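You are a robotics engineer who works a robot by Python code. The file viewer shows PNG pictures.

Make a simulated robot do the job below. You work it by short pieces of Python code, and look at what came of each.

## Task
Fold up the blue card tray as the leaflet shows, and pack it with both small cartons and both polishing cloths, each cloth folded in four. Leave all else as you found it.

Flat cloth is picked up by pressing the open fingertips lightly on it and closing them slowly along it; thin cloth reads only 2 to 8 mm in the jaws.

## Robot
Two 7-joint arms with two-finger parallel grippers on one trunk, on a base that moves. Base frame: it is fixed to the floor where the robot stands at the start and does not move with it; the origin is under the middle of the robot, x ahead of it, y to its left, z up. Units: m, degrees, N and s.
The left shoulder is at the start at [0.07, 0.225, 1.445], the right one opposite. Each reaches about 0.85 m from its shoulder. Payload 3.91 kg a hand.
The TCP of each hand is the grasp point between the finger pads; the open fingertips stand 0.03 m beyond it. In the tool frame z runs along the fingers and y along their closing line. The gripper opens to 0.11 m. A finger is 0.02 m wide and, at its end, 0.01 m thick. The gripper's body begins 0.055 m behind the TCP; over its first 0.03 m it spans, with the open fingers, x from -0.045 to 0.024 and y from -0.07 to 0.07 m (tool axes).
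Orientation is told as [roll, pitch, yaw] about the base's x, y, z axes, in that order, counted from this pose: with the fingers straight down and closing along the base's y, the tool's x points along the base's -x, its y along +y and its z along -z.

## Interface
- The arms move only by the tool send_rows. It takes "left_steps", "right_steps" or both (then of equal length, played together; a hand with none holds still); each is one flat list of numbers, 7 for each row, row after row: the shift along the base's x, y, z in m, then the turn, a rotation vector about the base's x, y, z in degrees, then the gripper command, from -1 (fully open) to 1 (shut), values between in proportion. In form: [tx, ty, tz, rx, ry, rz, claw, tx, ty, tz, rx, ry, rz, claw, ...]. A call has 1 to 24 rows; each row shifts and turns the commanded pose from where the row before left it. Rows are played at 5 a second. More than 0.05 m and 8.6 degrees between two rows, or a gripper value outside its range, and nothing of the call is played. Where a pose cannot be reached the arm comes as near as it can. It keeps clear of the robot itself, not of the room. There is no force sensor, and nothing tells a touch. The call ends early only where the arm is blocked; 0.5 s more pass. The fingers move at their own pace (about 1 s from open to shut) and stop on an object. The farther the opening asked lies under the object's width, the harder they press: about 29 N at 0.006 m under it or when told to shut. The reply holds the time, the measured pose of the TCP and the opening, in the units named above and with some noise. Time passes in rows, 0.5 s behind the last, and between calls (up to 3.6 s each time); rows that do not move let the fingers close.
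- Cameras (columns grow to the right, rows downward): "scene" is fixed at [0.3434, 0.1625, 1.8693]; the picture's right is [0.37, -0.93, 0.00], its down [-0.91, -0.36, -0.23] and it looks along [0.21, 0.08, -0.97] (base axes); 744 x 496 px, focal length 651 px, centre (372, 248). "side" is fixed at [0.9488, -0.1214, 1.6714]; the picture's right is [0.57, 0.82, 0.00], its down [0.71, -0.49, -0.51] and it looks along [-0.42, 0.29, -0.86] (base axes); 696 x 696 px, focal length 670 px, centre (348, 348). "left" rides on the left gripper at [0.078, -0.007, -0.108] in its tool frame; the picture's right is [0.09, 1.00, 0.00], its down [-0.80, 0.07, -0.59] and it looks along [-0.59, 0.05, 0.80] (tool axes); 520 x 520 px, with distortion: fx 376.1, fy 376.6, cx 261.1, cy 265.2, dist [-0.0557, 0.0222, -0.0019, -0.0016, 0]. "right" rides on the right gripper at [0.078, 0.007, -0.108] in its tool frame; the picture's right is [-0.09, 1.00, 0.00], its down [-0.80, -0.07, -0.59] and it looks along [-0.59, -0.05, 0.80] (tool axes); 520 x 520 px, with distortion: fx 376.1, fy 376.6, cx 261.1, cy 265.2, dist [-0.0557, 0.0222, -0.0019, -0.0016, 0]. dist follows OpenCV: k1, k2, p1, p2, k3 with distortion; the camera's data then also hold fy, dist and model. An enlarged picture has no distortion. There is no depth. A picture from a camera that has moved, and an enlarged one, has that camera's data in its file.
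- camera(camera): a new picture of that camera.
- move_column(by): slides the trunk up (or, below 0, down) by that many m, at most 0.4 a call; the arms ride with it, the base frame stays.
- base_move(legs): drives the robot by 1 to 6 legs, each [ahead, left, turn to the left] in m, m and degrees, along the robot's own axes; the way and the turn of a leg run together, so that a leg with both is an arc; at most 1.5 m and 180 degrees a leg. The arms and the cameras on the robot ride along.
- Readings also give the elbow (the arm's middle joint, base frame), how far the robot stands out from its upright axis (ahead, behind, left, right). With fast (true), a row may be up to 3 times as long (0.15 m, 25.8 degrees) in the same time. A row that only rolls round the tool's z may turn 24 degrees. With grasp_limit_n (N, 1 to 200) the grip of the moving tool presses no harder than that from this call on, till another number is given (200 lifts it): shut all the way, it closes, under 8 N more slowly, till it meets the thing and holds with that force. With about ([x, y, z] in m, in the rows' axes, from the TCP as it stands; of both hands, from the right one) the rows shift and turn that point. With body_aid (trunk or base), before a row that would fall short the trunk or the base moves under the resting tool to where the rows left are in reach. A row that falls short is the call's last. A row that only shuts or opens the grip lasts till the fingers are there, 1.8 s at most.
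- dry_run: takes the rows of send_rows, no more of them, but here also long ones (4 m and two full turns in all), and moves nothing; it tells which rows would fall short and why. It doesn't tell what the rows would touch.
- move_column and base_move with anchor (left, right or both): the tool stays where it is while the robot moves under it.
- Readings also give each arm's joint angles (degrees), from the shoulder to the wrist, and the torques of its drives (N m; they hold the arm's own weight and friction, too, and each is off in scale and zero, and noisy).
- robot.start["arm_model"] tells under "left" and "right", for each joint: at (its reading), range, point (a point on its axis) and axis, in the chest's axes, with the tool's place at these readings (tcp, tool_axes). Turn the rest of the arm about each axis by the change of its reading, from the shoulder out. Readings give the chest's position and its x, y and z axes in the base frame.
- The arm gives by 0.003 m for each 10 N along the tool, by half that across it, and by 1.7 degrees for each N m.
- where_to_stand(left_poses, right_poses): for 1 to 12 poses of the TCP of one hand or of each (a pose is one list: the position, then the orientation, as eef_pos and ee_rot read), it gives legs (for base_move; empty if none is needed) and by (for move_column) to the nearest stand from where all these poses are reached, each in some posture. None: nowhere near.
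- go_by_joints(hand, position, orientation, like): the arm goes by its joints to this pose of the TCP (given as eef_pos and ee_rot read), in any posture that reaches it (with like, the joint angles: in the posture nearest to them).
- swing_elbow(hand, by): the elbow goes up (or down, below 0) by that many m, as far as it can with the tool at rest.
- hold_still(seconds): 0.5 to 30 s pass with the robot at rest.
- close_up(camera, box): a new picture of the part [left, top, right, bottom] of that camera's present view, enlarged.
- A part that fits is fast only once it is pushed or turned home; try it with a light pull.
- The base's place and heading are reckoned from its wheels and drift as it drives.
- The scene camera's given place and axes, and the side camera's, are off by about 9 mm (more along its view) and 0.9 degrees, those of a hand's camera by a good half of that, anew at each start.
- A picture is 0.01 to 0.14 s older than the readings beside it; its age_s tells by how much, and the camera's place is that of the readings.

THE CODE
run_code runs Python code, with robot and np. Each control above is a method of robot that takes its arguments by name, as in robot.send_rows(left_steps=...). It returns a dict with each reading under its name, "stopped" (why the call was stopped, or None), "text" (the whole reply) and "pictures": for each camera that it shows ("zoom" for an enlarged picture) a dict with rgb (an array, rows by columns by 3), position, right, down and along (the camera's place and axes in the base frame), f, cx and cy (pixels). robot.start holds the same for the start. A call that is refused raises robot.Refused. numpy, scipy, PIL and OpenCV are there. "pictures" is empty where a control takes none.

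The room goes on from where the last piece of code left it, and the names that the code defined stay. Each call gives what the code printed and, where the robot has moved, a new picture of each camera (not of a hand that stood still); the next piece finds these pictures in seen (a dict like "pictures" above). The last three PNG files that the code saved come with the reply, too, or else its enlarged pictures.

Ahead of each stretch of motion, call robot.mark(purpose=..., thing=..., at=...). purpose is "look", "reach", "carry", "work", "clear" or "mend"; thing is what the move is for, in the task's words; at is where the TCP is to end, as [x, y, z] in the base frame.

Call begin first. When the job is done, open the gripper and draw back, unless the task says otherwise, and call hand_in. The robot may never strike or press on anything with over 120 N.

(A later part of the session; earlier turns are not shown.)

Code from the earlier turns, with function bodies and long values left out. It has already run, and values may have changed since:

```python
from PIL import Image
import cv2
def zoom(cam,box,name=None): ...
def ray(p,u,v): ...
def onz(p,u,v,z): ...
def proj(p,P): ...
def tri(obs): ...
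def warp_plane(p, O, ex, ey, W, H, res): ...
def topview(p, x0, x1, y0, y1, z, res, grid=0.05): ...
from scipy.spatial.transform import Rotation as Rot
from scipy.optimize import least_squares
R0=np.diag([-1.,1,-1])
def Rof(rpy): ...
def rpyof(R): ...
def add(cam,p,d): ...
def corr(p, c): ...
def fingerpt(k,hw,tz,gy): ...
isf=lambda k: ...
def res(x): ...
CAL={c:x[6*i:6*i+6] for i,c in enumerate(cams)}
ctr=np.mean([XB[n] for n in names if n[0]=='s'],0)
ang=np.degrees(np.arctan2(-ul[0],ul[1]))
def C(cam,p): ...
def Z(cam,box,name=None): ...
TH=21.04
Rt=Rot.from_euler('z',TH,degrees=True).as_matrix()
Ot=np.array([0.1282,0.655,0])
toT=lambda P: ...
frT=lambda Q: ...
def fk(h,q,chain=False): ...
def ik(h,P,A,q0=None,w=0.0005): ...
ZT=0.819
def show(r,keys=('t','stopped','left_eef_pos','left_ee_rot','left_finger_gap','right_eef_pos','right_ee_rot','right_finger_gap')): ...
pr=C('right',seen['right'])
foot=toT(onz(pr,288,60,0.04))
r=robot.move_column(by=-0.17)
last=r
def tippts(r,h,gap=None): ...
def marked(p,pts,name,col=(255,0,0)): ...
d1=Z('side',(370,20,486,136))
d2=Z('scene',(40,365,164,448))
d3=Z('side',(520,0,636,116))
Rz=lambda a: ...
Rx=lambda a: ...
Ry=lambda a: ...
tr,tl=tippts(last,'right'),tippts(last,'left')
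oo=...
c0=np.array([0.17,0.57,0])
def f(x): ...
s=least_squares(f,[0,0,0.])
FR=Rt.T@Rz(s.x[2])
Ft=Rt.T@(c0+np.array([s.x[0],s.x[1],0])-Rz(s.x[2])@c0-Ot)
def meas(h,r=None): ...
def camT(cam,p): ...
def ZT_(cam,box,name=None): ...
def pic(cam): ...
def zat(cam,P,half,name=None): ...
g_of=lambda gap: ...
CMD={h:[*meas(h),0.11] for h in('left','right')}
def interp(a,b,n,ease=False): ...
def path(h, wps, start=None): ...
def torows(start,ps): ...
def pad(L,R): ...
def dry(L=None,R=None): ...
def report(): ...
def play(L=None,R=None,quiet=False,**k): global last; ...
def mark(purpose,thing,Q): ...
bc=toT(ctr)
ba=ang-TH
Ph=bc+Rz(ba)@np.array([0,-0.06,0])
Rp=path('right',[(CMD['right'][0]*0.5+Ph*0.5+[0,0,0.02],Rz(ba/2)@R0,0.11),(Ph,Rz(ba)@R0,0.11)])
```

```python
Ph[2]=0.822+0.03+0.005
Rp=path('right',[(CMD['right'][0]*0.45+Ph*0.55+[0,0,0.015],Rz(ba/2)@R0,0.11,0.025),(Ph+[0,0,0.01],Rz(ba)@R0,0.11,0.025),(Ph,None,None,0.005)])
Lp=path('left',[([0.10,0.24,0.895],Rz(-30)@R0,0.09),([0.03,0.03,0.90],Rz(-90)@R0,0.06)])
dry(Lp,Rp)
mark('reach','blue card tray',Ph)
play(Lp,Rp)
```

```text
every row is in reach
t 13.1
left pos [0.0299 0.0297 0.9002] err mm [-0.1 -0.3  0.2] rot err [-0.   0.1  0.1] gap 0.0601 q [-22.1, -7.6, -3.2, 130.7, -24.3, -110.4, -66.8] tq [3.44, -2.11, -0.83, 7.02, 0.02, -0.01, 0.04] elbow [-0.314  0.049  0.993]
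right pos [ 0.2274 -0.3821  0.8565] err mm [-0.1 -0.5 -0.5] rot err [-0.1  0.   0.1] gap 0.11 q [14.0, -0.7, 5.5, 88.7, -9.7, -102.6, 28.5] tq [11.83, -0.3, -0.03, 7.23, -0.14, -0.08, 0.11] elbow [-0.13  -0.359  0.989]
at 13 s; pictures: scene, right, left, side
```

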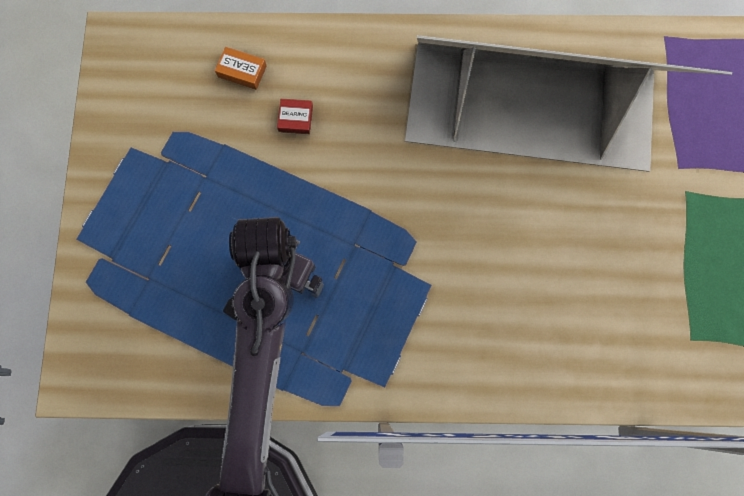

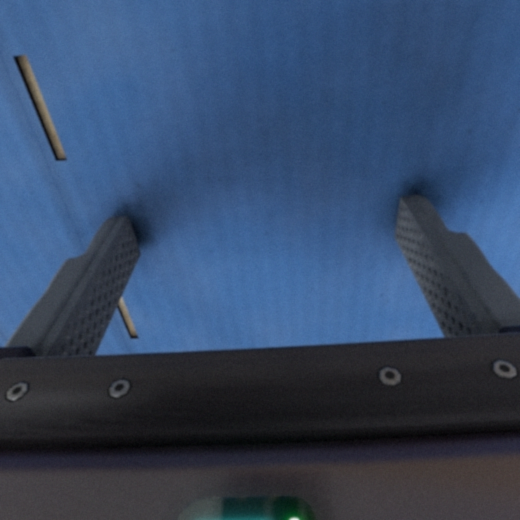

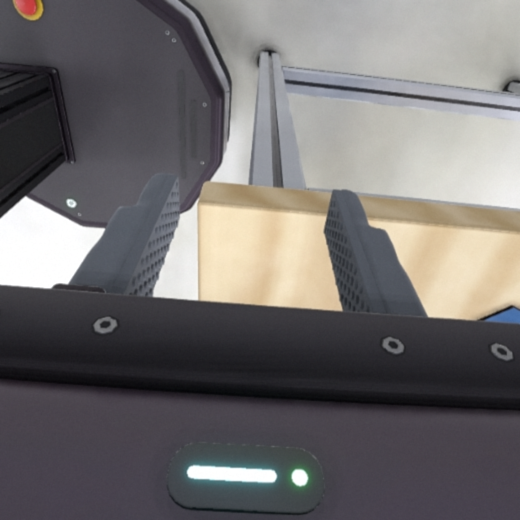

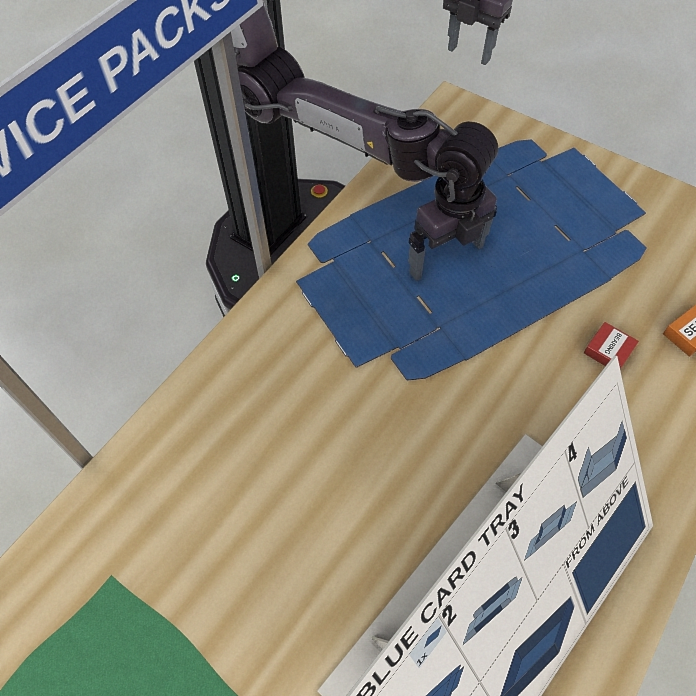

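```python
mark('work','blue card tray',CMD['right'][0]-[0,0,0.0075])
play(R=path('right',[(CMD['right'][0]-[0,0,0.0075],None,None,0.0025)]))
zat('side',CMD['right'][0]-[0,0,0.03],58,'z0.png');
```

```text
t 14.0
left pos [0.0294 0.0297 0.9002] err mm [-0.6 -0.3  0.2] rot err [0.  0.  0.1] gap 0.0601 q [-22.1, -7.6, -3.2, 130.7, -24.3, -110.4, -66.8] tq [3.8, -1.2, -0.97, 7.1, 0.01, 0.09, 0.0] elbow [-0.314  0.049  0.993]
right pos [ 0.2274 -0.3826  0.8528] err mm [-0.1 -1.   3.3] rot err [-0.  -0.1  0.1] gap 0.11 q [13.9, -0.6, 5.5, 88.1, -9.7, -101.9, 28.5] tq [10.01, -0.35, -0.65, 5.13, -0.13, 0.0, 0.19] elbow [-0.13  -0.36   0.989]
at 14 s; pictures: scene, right, side, z0.png
```

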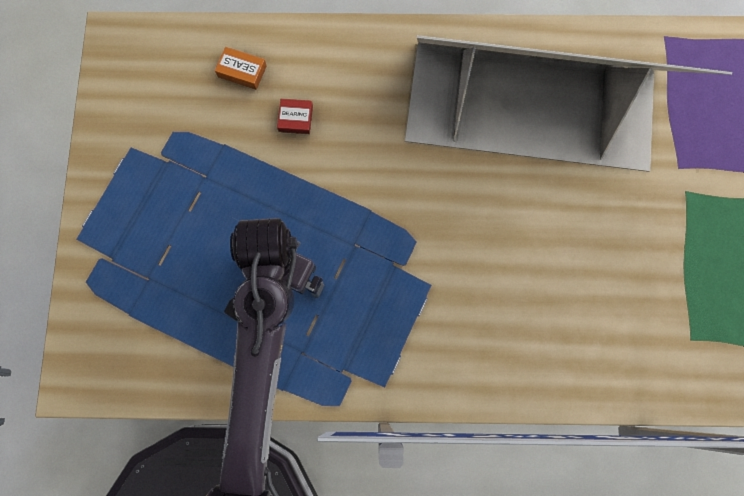

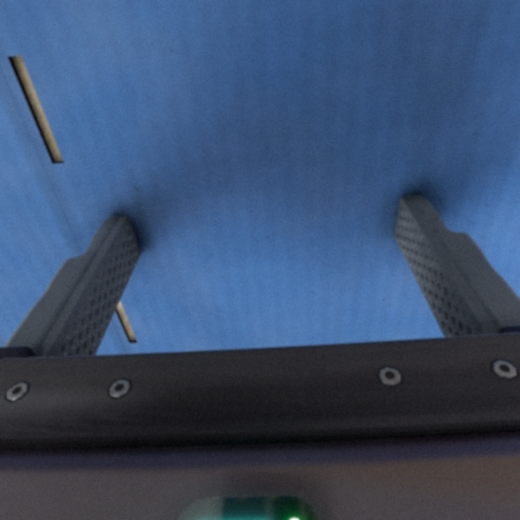

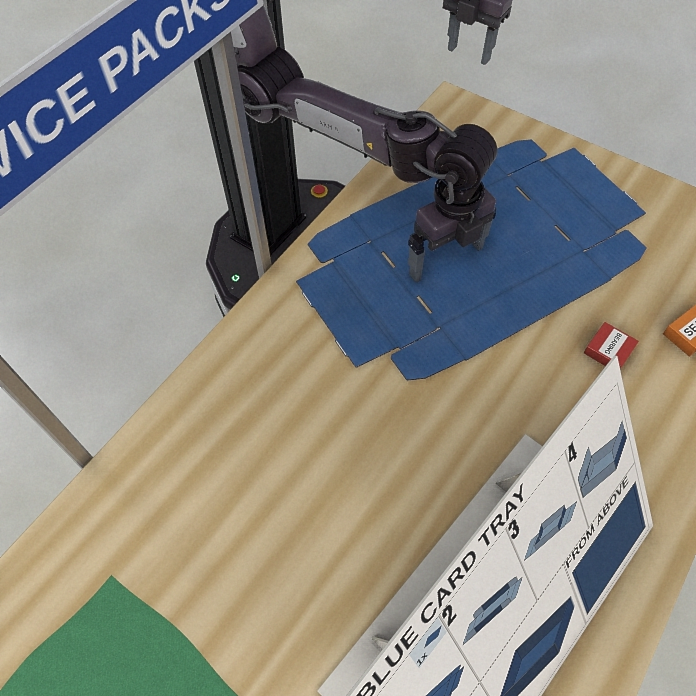

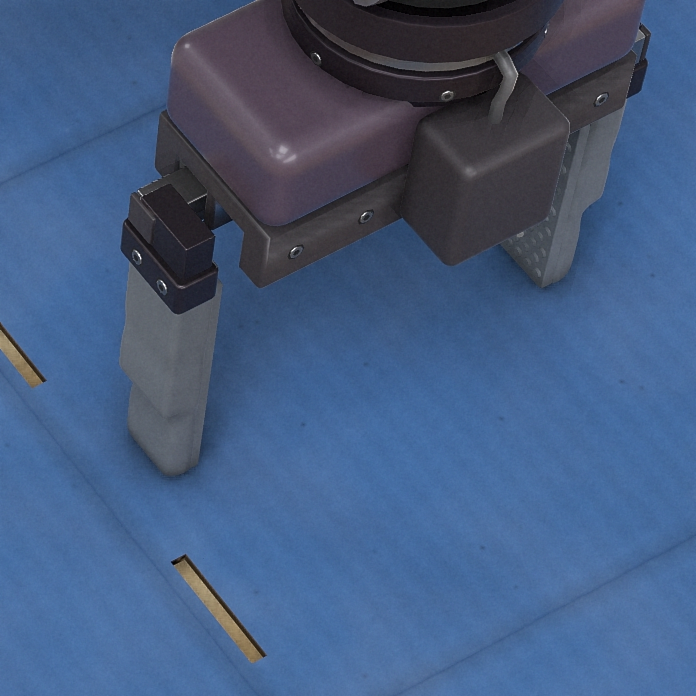

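```python
zh_=CMD['right'][0][2]
mark('work','blue card tray',[0.157,-0.25,zh_])
Rp=interp(CMD['right'],[np.array([0.157,-0.25,zh_]),R0,0.11],12,ease=True)
play(R=Rp)
def tv(cam,x0,x1,y0,y1,z,res,name,grid=0.05):
    p=camT(cam,robot.camera(camera=cam)['pictures'][cam])
    uv=proj(p,[[x,y,z] for x in(x0,x1) for y in(y0,y1)]);Hh,W=p['rgb'].shape[:2]
    b=[int(max(0,uv[:,0].min())),int(max(0,uv[:,1].min())),int(min(W,uv[:,0].max())),int(min(Hh,uv[:,1].max()))]
    p=ZT_(cam,b);Image.fromarray(topview(p,x0,x1,y0,y1,z,res,grid)).save(name)
tv('side',-0.05,0.38,-0.52,0.14,0.822,0.0006,'t1.png')
```

```text
t 16.7
left pos [0.0299 0.0298 0.9001] err mm [-0.1 -0.2  0.1] rot err [-0.   0.1  0.1] gap 0.0601 q [-22.0, -7.6, -3.2, 130.6, -24.3, -110.5, -66.8] tq [3.7, -1.64, -1.24, 7.06, 0.02, 0.02, 0.04] elbow [-0.313  0.048  0.992]
right pos [ 0.1575 -0.2516  0.8529] err mm [ 0.5 -1.6  3.4] rot err [ 0.   0.  -0.3] gap 0.1095 q [2.9, -5.4, -9.4, 99.8, -20.4, -104.3, 29.6] tq [4.36, -3.8, -1.15, 4.21, -0.29, -0.24, 0.07] elbow [-0.187 -0.33   0.978]
at 17 s; pictures: scene, right, side, t1.png
```

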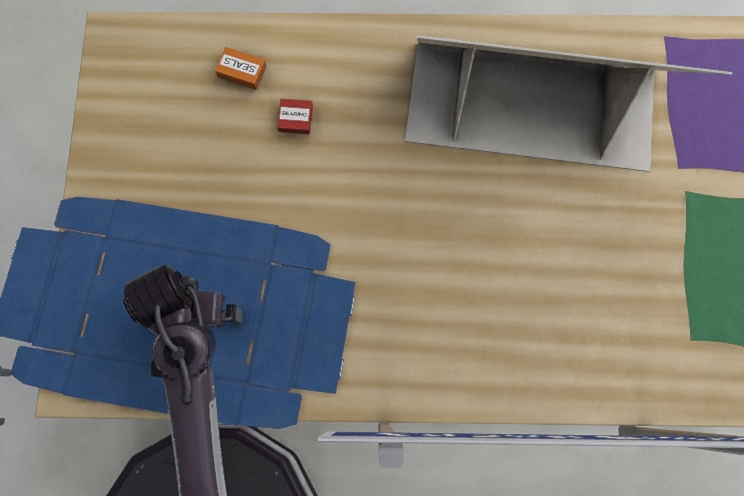

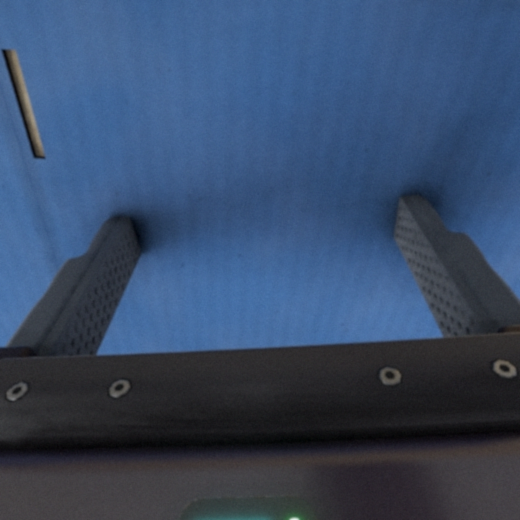

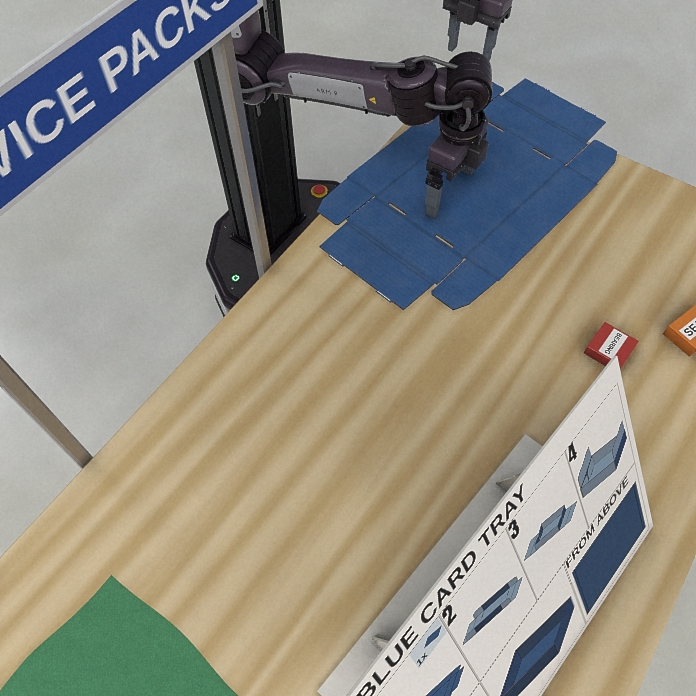

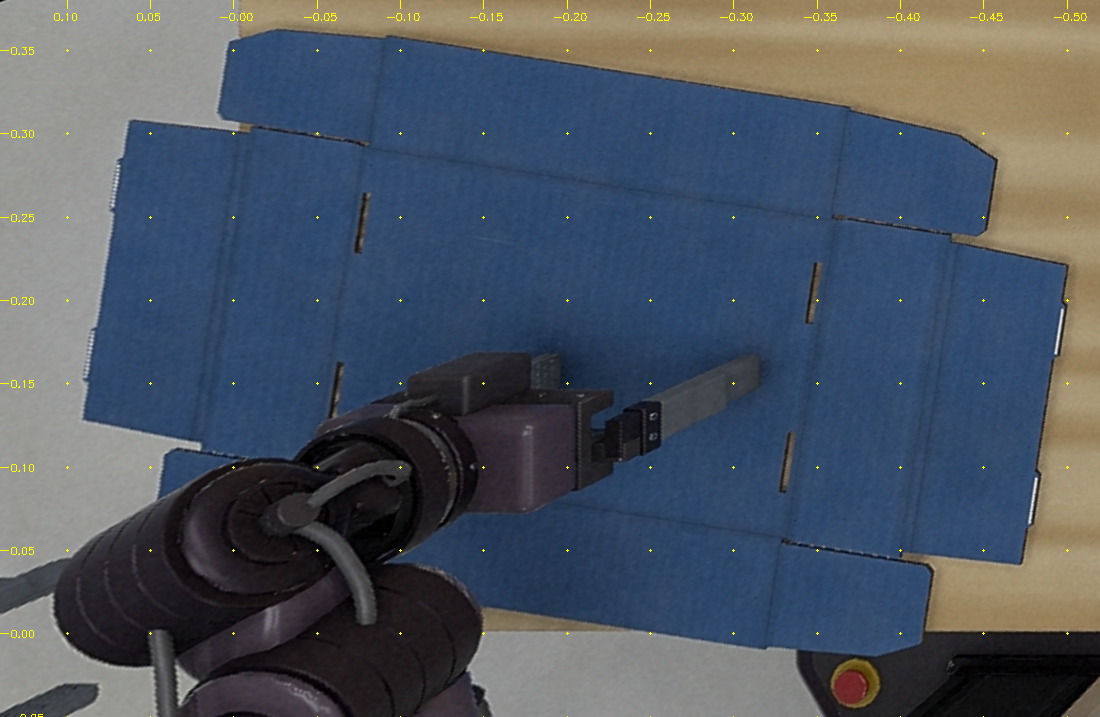

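```python
ZC=0.8222
def slots(cam,c,a,z=ZC,half=45):
    found=[]
    base=camT(cam,robot.camera(camera=cam)['pictures'][cam])
    for sx in(1,-1):
        for sy in(1,-1):
            m=np.array([sx*.0515,sy*.137,0]);P=np.r_[c[:2],z]+Rz(a)@m
            u,v=proj(base,P)[0];Hh,W=base['rgb'].shape[:2]
            if not(10<u<W-10 and 10<v<Hh-10): continue
            u=np.clip(u,half*W/Hh,W-half*W/Hh);v=np.clip(v,half,Hh-half)
            p=ZT_(cam,[int(u-half*W/Hh),int(v-half),int(u+half*W/Hh),int(v+half)])
            res=0.0002;ex=Rz(a)@[1,0,0];ey=Rz(a)@[0,1,0];O=P-ex*.04-ey*.02
            im=warp_plane(p,O,ex,ey,400,200,res).astype(int)
            mk=((im[...,2]-im[...,0])<0.22*im[...,2]+4).astype(np.uint8)
            n,lab,st,cen=cv2.connectedComponentsWithStats(cv2.morphologyEx(mk,cv2.MORPH_OPEN,np.ones((3,3))))
            for i in range(1,n):
                if 170<st[i,2]<200 and 2200<st[i,4]<5500: found.append((m,O+ex*cen[i,0]*res+ey*cen[i,1]*res))
    return found
def fitpose(found):
    M=np.array([m[:2] for m,_ in found]);Q=np.array([q[:2] for _,q in found])
    a=M-M.mean(0);b=Q-Q.mean(0);an=np.degrees(np.arctan2((a[:,0]*b[:,1]-a[:,1]*b[:,0]).sum(),(a*b).sum()))
    c=Q.mean(0)-Rz(an)[:2,:2]@M.mean(0)
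    return np.r_[c,0],an,np.abs(M@Rz(an)[:2,:2].T+c-Q).max(),len(found)
for cam in('side','scene'): print(cam,fitpose(slots(cam,[0.175,-0.205],-8.5)))
bc,ba,_,_=fitpose(slots('side',[0.175,-0.205],-8.5)+slots('scene',[0.175,-0.205],-8.5))
Pm,Am=meas('right');rel=Rz(-ba)@(Pm-bc);print(rel)
tgtP=np.array([0.152,-0.193,0])+rel;tgtP[2]=zh_
mark('work','blue card tray',tgtP)
play(R=interp(CMD['right'],[tgtP,Rz(-ba+1)@R0,0.11],8,ease=True))
fs=slots('side',[0.155,-0.195],-1)+slots('scene',[0.155,-0.195],-1);print(fitpose(fs))
tv('side',-0.05,0.38,-0.52,0.14,0.822,0.0006,'t1.png')
```

```text
side (array([ 0.1745, -0.2046,  0.    ]), np.float64(-8.791363250112628), np.float64(0.00016998335611378979), 3)
scene (array([ 0.1744, -0.2038,  0.    ]), np.float64(-8.836149936231791), np.float64(0.0001846238216772489), 4)
[-0.0095 -0.0495  0.8529]
t 18.8
left pos [0.0298 0.03   0.9001] err mm [-0.2 -0.   0.1] rot err [-0.   0.1  0.1] gap 0.0601 q [-22.0, -7.7, -3.2, 130.6, -24.3, -110.5, -66.8] tq [3.54, -1.82, -1.0, 7.25, 0.02, -0.02, 0.01] elbow [-0.313  0.048  0.992]
right pos [ 0.1505 -0.2466  0.8529] err mm [ 8.  -4.1  3.4] rot err [ 0.  -0.2 -5.2] gap 0.11 q [2.0, -7.8, -6.8, 100.2, -30.7, -104.9, 32.1] tq [4.81, -3.32, -1.22, 4.22, -0.32, -0.16, -0.02] elbow [-0.191 -0.318  0.979]
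(array([ 0.1693, -0.2011,  0.    ]), np.float64(-7.43880811087799), np.float64(0.000496354420943701), 4)
at 19 s; pictures: scene, right, side, t1.png
```

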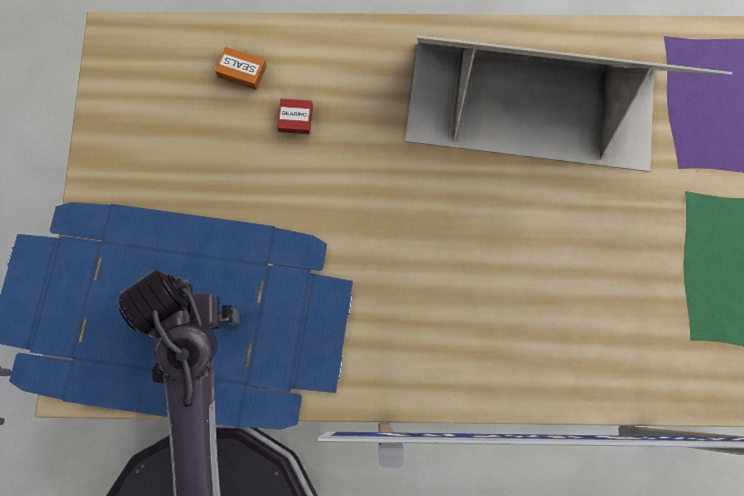

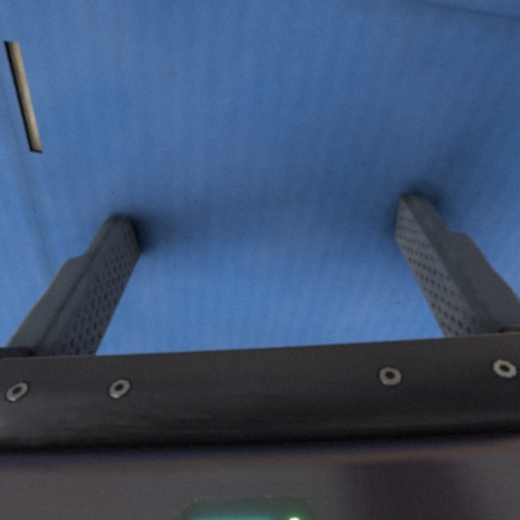

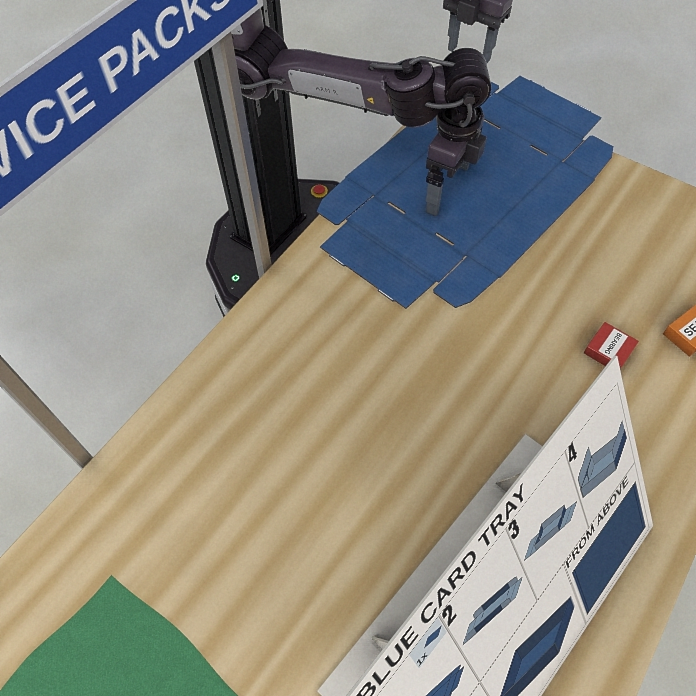

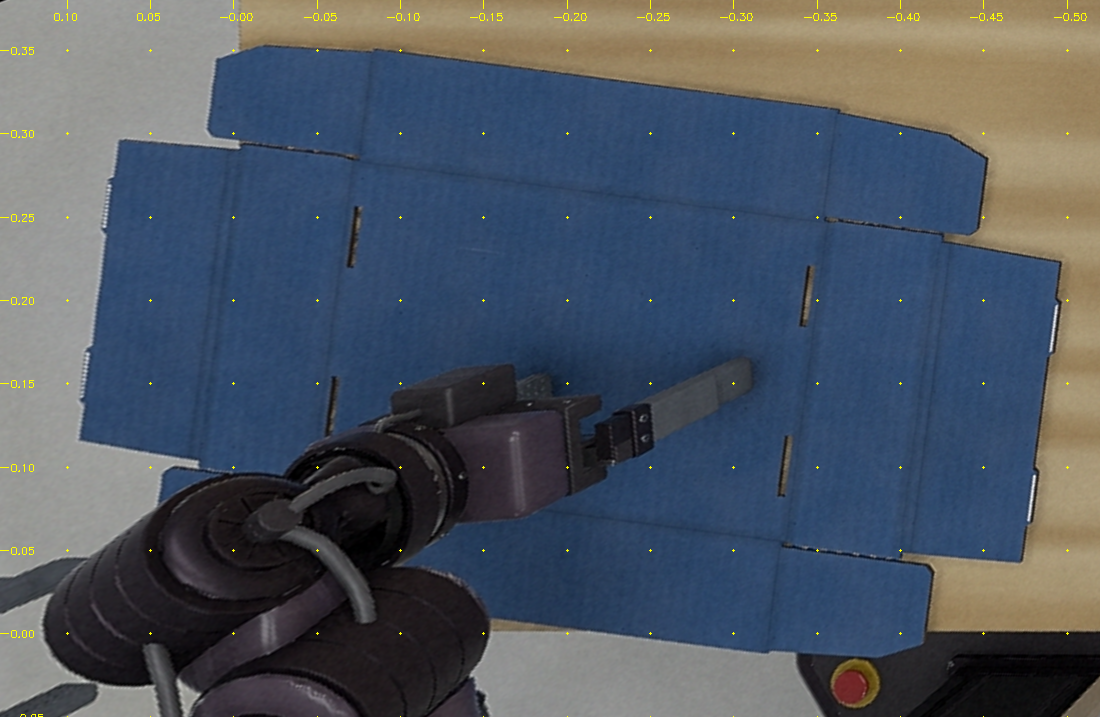

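```python
print(last['text']);print(CMD['right'][0],rpyof(CMD['right'][1]),rpyof(meas('right')[1]))
r=robot.camera(camera='right');print(r['text'])
print(robot.dry_run(right_steps=[0,0,0,0,0,5,-1])['text'])
```

```text
t: 18.8
left_eef_pos: [0.1407, 0.6926, 0.9001]
left_ee_rot: [-0.1, 0.0, -68.6]
left_finger_gap: 0.0601
left_joint angles: [-22.0, -7.7, -3.2, 130.6, -24.3, -110.5, -66.8]
left_joint torques: [3.54, -1.82, -1.0, 7.25, 0.02, -0.02, 0.01]
left_elbow: [-0.185, 0.585, 0.992]
right_eef_pos: [0.3538, 0.4789, 0.8529]
right_ee_rot: [0.0, -0.2, 26.0]
right_finger_gap: 0.11
right_joint angles: [2.0, -7.8, -6.8, 100.2, -30.7, -104.9, 32.1]
right_joint torques: [4.81, -3.32, -1.22, 4.22, -0.32, -0.16, -0.02]
right_elbow: [0.062, 0.288, 0.979]
right joints allow a turn about the tool's z of: [210.0, 0.0]
trunk travel left (down, up): [-0.77, 0.17]
robot x, y, heading: [-0.0956, 0.4217, 21.4]
stands out: [0.49, 0.26, 0.29, 0.29]
chest position: [-0.0953, 0.4227, 1.275]
chest axes: [[0.9325, 0.361, -0.0019], [-0.361, 0.9325, -0.0001], [0.0017, 0.0007, 1.0]]
[ 0.1425 -0.2425  0.8495] [0.     0.     9.8213] [-0.     -0.2     4.6539]
taken
right hand would fall short: row 1 (row 1: the arm would meet the robot's body; short by 0.0 m and 5.0 degrees; another posture of the arm reaches the last pose; with body_aid the robot looks for a place from which the rows are in reach)
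at 19 s; pictures: scene, side
```

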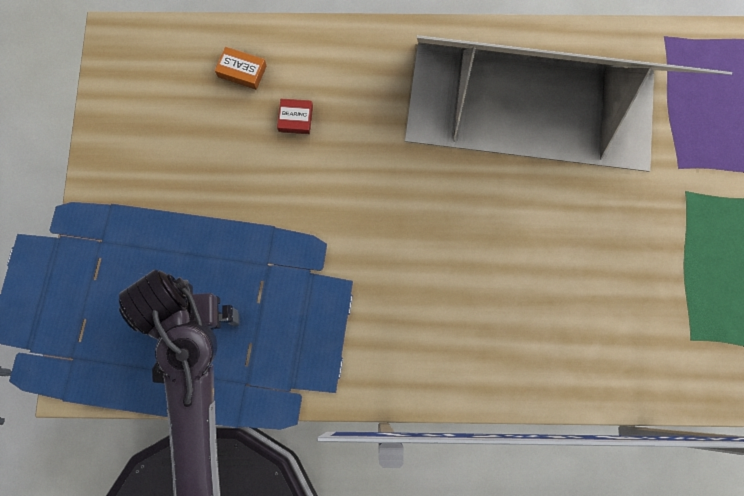

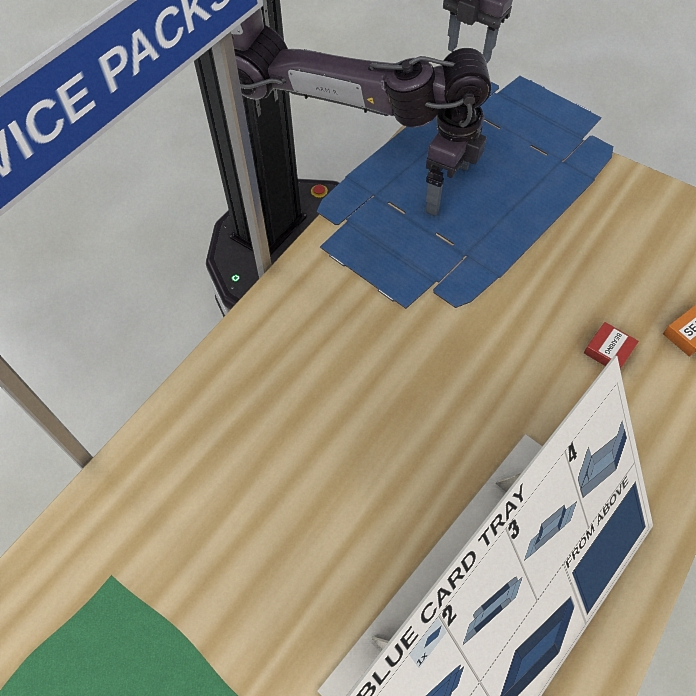

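```python
Pm,Am=meas('right');CMD['right']=[np.r_[Pm[:2],zh_],Rz(rpyof(Am)[2])@R0,0.11]
Rp=interp(CMD['right'],[CMD['right'][0]+[-0.029,-0.001,0],Rz(-2)@R0,0.11],4,ease=True)
dry(R=Rp)
for yw in(4.6,0,-5,-10):
    dry(R=interp(CMD['right'],[CMD['right'][0]+[-0.029,-0.001,0],Rz(yw)@R0,0.11],4))
```

```text
every row is in reach
every row is in reach
every row is in reach
every row is in reach
every row is in reach
at 19 s; pictures: scene, side
```

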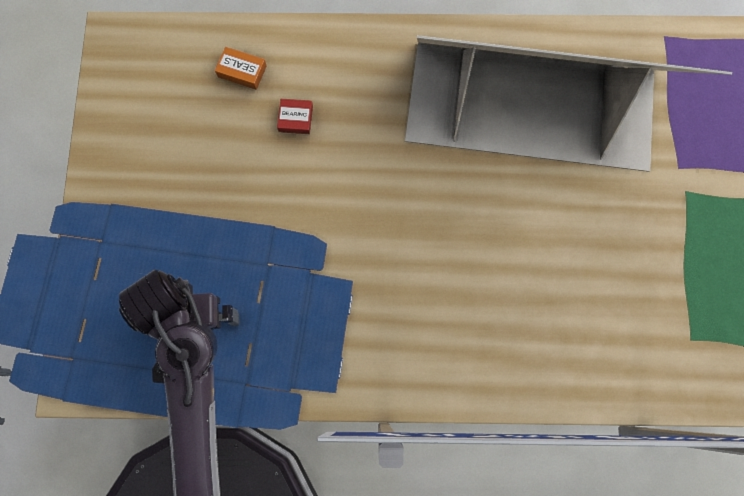

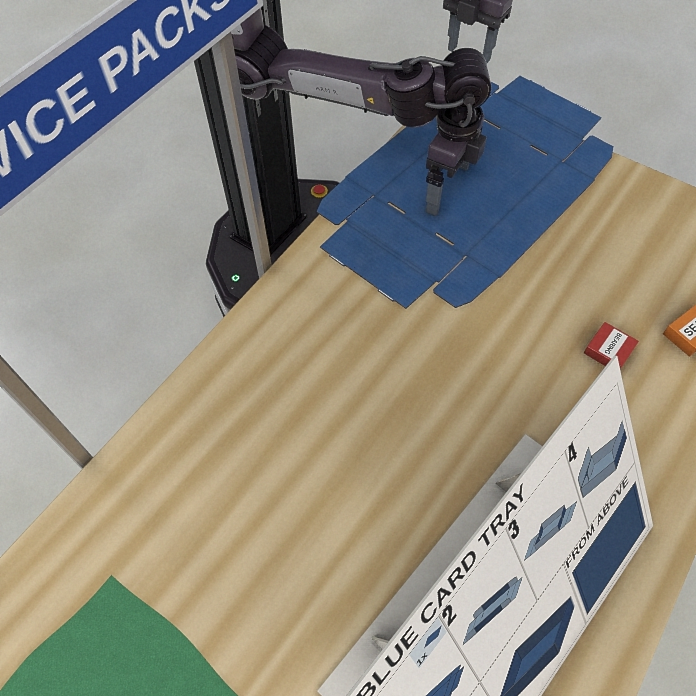

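```python
mark('work','blue card tray',CMD['right'][0]+[-0.03,-0.001,0])
Rp=interp(CMD['right'],[CMD['right'][0]+[-0.03,-0.001,0],Rz(1)@R0,0.11],4,ease=True)
Rp+=[[Rp[-1][0]-[0,0,0.002],Rp[-1][1],0.11]]
play(R=Rp)
fs=slots('side',[0.14,-0.202],-7.5)+slots('scene',[0.14,-0.202],-7.5);bc,ba,e,n=fitpose(fs);print(bc,ba,e,n)
EZ=np.array([0,0,1.])
def W(p): return bc+Rz(ba)@np.array(p,float)+[0,0,ZC]    # tray frame (z from the card's top) -> table frame
def Wi(P): return Rz(-ba)@(np.array(P)-bc-[0,0,ZC])
def hook(n,xd,tip,tau,gap):
    # n: outward dir, xd: tool x, tip: pad edge of the outer finger (tray frame)
    n=np.array(n,float);t=np.radians(tau)
    z=-np.cos(t)*EZ-np.sin(t)*n;o=np.cos(t)*n-np.sin(t)*EZ;xd=np.array(xd,float)
    A=np.stack([xd,np.cross(z,xd),z],1)
    return [W(np.array(tip)-0.03*z-(gap/2+0.0008)*o),Rz(ba)@A,gap]
HW,TK,XH=0.0665,0.003,0.098
def wallpath(s,Y,tau,gap,d,pre,thmax,xd=(0,1,0),r=0.052):
    n=np.array([s,0,0.]);t=np.radians(tau);z=-np.cos(t)*EZ-np.sin(t)*n
    def pt(rad,th,off):
        a=np.radians(th);return n*(XH+rad*np.cos(a)+off*np.sin(a))+EZ*(rad*np.sin(a)-off*np.cos(a))+[0,Y,0]
    tips=[(th,pt(HW-pre,th,TK)+d*z) for th in (0,3,7,12,18,25,32,39,46)]
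    a=tips[-1][1];b=pt(r,80,TK)
    tips+=[(46+34*k/4,a+(b-a)*k/4+0.003*np.sin(np.pi*k/4)*EZ) for k in range(1,5)]
    m=int(np.ceil((thmax-80)/9));tips+=[(th,pt(r,th,TK)) for th in np.linspace(80,thmax,m+1)[1:]]
    return [(th,hook(n,xd,tp,tau,gap)) for th,tp in tips],lambda th:hook(n,xd,pt(r,th,TK),tau,gap)
wp,arcN=wallpath(-1,0.10,15,0.06,0.004,0.001,118)
print('edge in table frame',W([-0.1645,0.10,0]))
pre=[wp[0][1][0]+Rz(ba)@[-0.008,0,0],wp[0][1][1],0.06]
Lp=path('left',[(pre[0]+[-0.005,0,0.03],pre[1],0.06,0.03),(pre[0],None,None,0.015)])
dry(L=Lp);dry(L=Lp[-1:]+[p for _,p in wp])
```

```text
t 20.0
left pos [0.0296 0.0303 0.9001] err mm [-0.4  0.3  0.1] rot err [-0.   0.1  0.1] gap 0.0601 q [-22.0, -7.7, -3.2, 130.6, -24.3, -110.5, -66.8] tq [3.88, -1.25, -1.0, 6.89, 0.01, 0.06, 0.02] elbow [-0.313  0.048  0.992]
right pos [ 0.1203 -0.2471  0.853 ] err mm [-0.2  0.6  5.5] rot err [ 0.  -0.6  0.6] gap 0.1099 q [-3.7, -7.7, -7.2, 106.1, -33.1, -105.0, 37.1] tq [1.28, -2.58, -0.35, 2.73, -0.19, -0.86, 0.03] elbow [-0.221 -0.318  0.978]
[ 0.1512 -0.2019  0.    ] -9.620149019892553 0.0005351086505256952 8
edge in table frame [ 0.0057 -0.0758  0.8222]
every row is in reach
every row is in reach
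at 20 s; pictures: scene, right, side, 103_zoom.png, 104_zoom.png, 105_zoom.png
```

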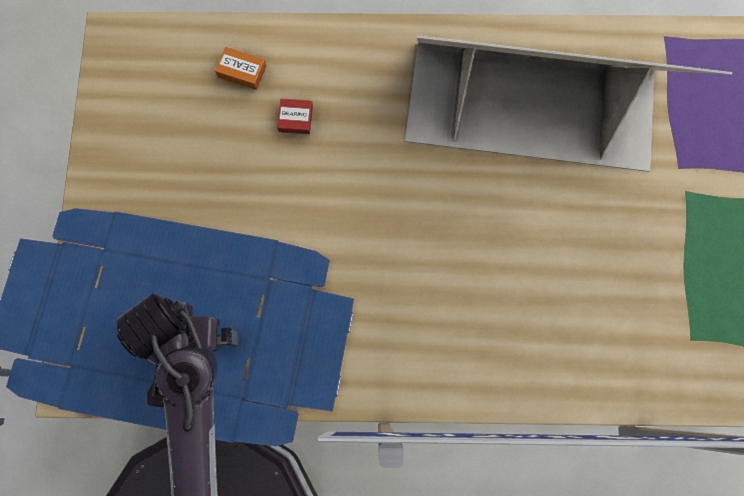

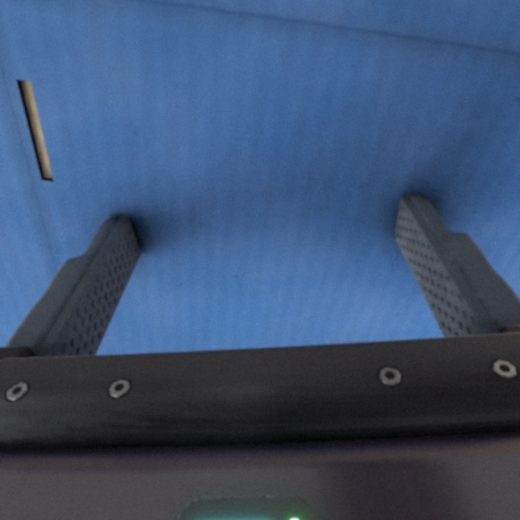

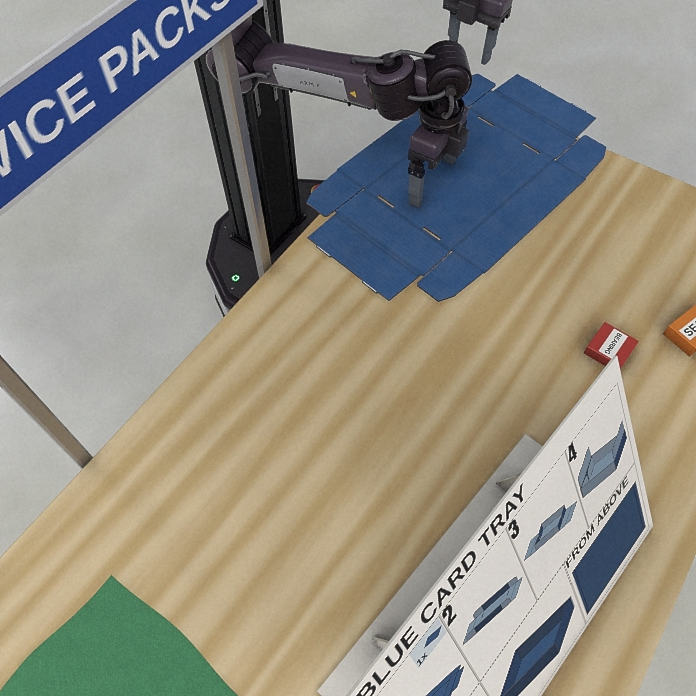

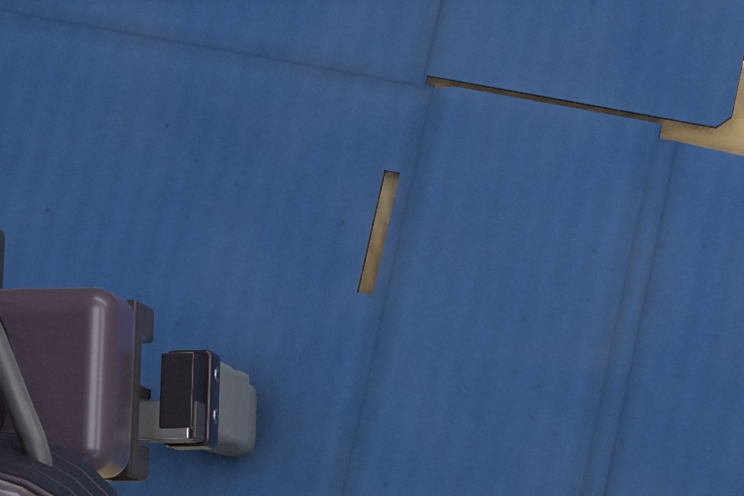

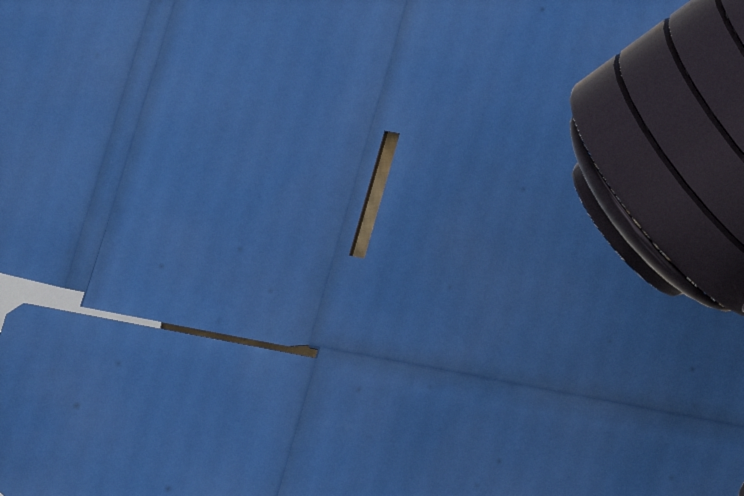

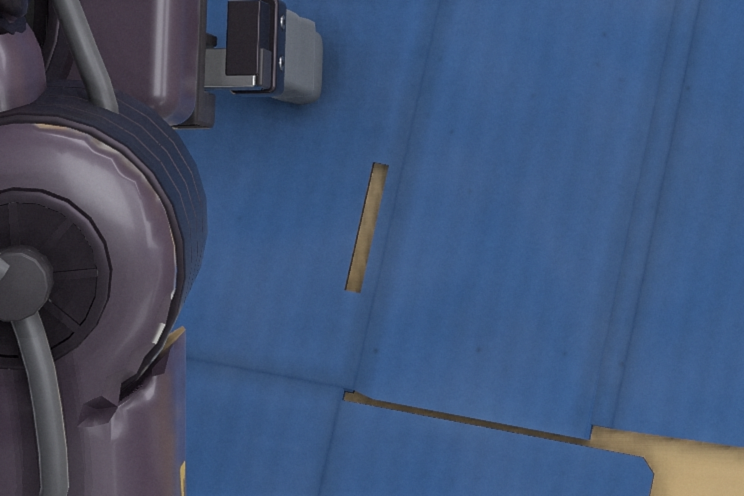

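```python
n_=np.array([-1,0,0.]);YL=0.10;TAU=7;GAP=0.08
p1=hook(n_,(0,1,0),[-0.172,YL,0.025],TAU,GAP)
p2=hook(n_,(0,1,0),[-0.1675,YL,0.001],TAU,GAP)
p3=hook(n_,(0,1,0),[-0.1672,YL,-0.0035],TAU,GAP)
Lp=path('left',[(*p1,0.03),(*p2,0.012),(*p3,0.002)])
dry(L=Lp)
mark('reach','near long wall of the blue card tray',p3[0])
play(L=Lp)
def tipnow(h,sy):
    P,A=meas(h);return Wi(P+A@np.array([0,sy*(last[h+'_finger_gap']/2+0.0008),0.03]))
print(tipnow('left',-1))
zoom('left',(60,120,220,280),'z0.png');
```

```text
every row is in reach
t 22.1
left pos [ 0.0385 -0.082   0.8552] err mm [-0.9 -0.5  1.8] rot err [-0.1  0.1  0.2] gap 0.0801 q [-14.7, 5.4, -26.2, 119.0, -28.7, -97.7, -44.4] tq [4.31, -2.57, 0.45, 6.34, 0.17, 0.2, -0.02] elbow [-0.278  0.109  0.981]
right pos [ 0.12   -0.247   0.8529] err mm [-0.5  0.6  5.4] rot err [ 0.  -0.5  0.6] gap 0.1099 q [-3.7, -7.7, -7.2, 106.0, -33.1, -105.1, 37.1] tq [1.95, -2.23, -0.32, 2.86, -0.13, -0.75, 0.07] elbow [-0.221 -0.318  0.978]
[-0.1681  0.0992 -0.0017]
at 22 s; pictures: scene, left, side, z0.png
```

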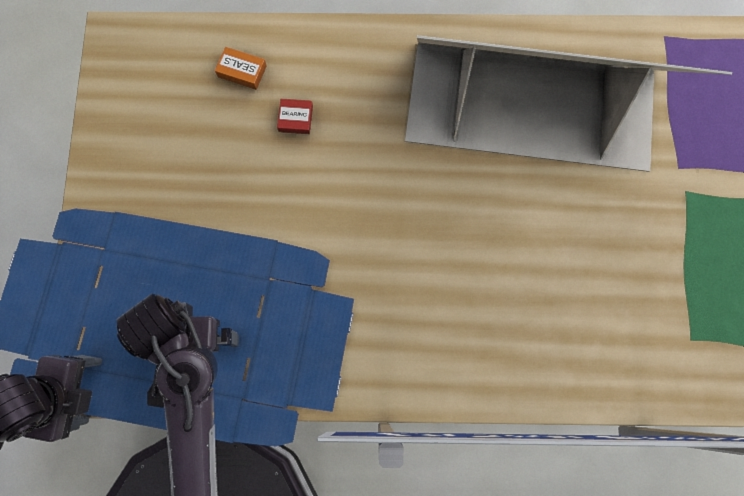

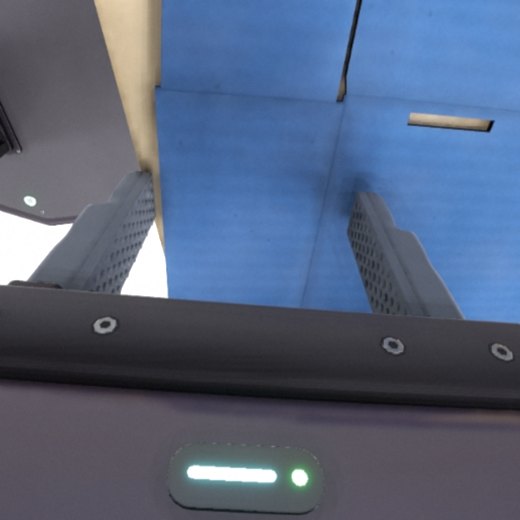

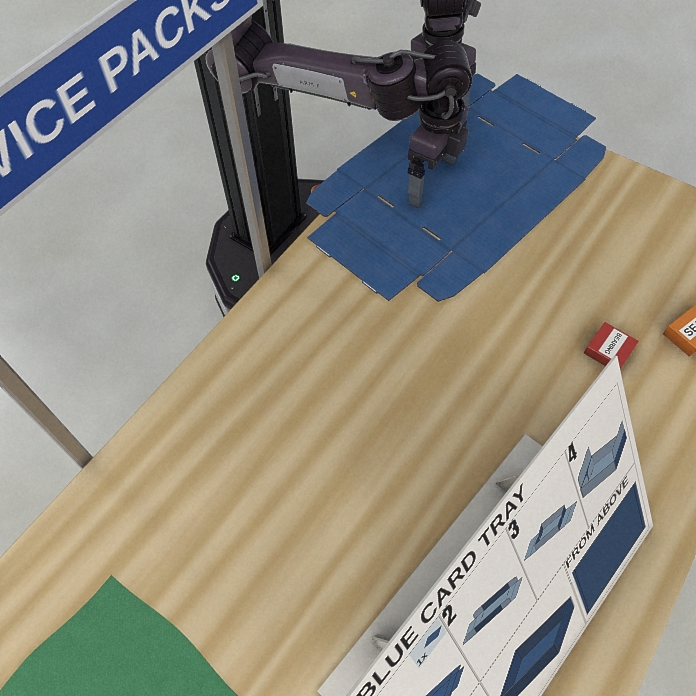

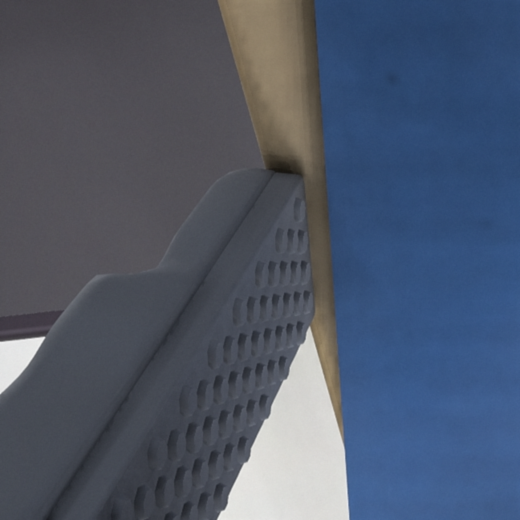

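```python
def wpt(s,Y,rad,th,off):
    a=np.radians(th);return np.array([s*(XH+rad*np.cos(a)+off*np.sin(a)),Y,rad*np.sin(a)-off*np.cos(a)])
Lp=[hook(n_,(0,1,0),[-0.1655,YL,-0.0021],TAU,GAP),hook(n_,(0,1,0),[-0.1635,YL,-0.002],TAU,GAP),hook(n_,(0,1,0),[-0.1622,YL,-0.002],TAU,GAP)]
Lp+=[Lp[-1]]
Lp+=[hook(n_,(0,1,0),wpt(-1,YL,HW-0.0024,th,0.002),TAU,GAP) for th in (2,5,9,14,19,25,31,37,43)]
mark('work','near long wall of the blue card tray',Lp[-1][0])
play(L=Lp);print(tipnow('left',-1))
zoom('left',(60,60,320,320),'z0.png');
```

```text
t 25.2
left pos [ 0.06   -0.085   0.8991] err mm [ 0.  -0.  -0.1] rot err [-0.1  0.   0.2] gap 0.08 q [-11.6, -1.3, -23.9, 121.2, -28.1, -105.9, -49.6] tq [5.61, -3.98, -0.79, 6.94, 0.07, 0.02, 0.0] elbow [-0.262  0.075  0.978]
right pos [ 0.1198 -0.2473  0.8528] err mm [-0.7  0.3  5.3] rot err [ 0.  -0.4  0.6] gap 0.11 q [-3.7, -7.8, -7.1, 106.1, -33.1, -105.2, 37.0] tq [2.28, -2.29, -0.68, 3.27, -0.19, -0.26, 0.14] elbow [-0.22  -0.317  0.978]
[-0.1462  0.0998  0.0422]
at 25 s; pictures: scene, left, side, z0.png
```

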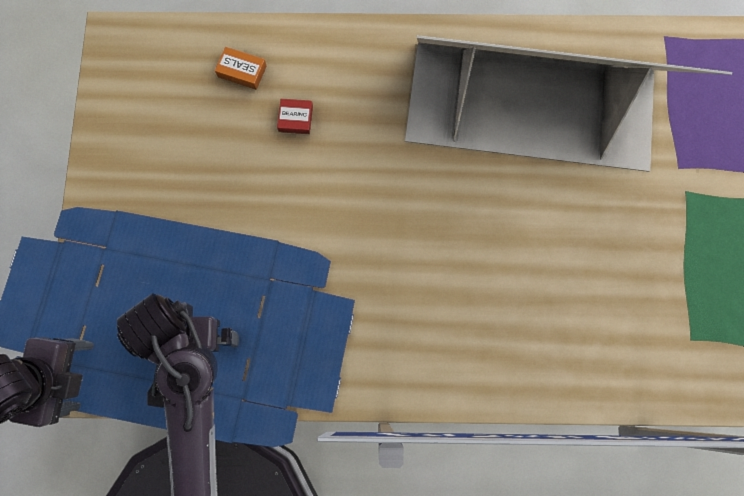

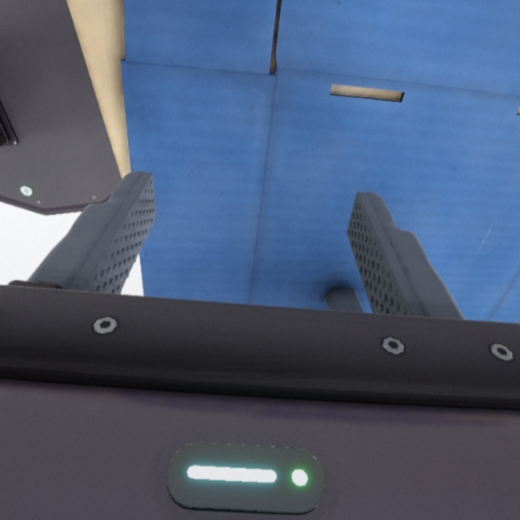

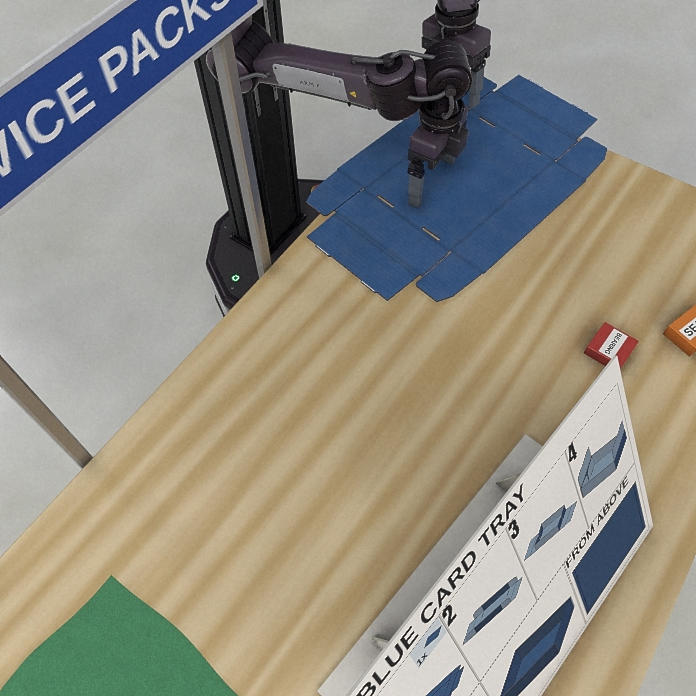

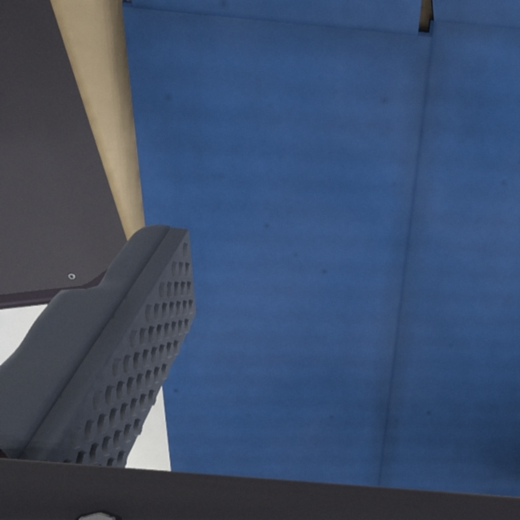

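```python
old=(bc.copy(),ba)
fs=slots('side',bc,ba)+slots('scene',bc,ba);print(fitpose(fs),old)
c2,a2,_,_=fitpose(fs)
print('edge moved by',Rz(-ba)@((c2+Rz(a2)@[-0.1645,0.1,0])-(bc+Rz(ba)@[-0.1645,0.1,0])))
bc,ba=c2,a2
a=zat('side',W([-0.14,-0.18,0]),58,'z0.png');marked(a,[W([-0.1646,-0.141,0]),W([-0.1467,-0.2326,0]),W([-0.098,-0.141,0])],'z0.png')
b=zat('scene',W([-0.14,-0.18,0]),42,'z1.png');marked(b,[W([-0.1646,-0.141,0]),W([-0.1467,-0.2326,0]),W([-0.098,-0.141,0])],'z1.png')
c=ZT_('left',(90,20,330,260));marked(c,[W([-0.1646,0.141,0]),W([-0.098,0.141,0]),W([-0.07,0.135,0]),W([-0.033,0.135,0])],'z2.png')
```

```text
(array([ 0.1519, -0.2027,  0.    ]), np.float64(-10.19184346554067), np.float64(0.0005905619979079679), 7) (array([ 0.1512, -0.2019,  0.    ]), np.float64(-9.620149019892553))
edge moved by [0.0019 0.001  0.    ]
at 25 s; pictures: z0.png, z1.png, z2.png
```

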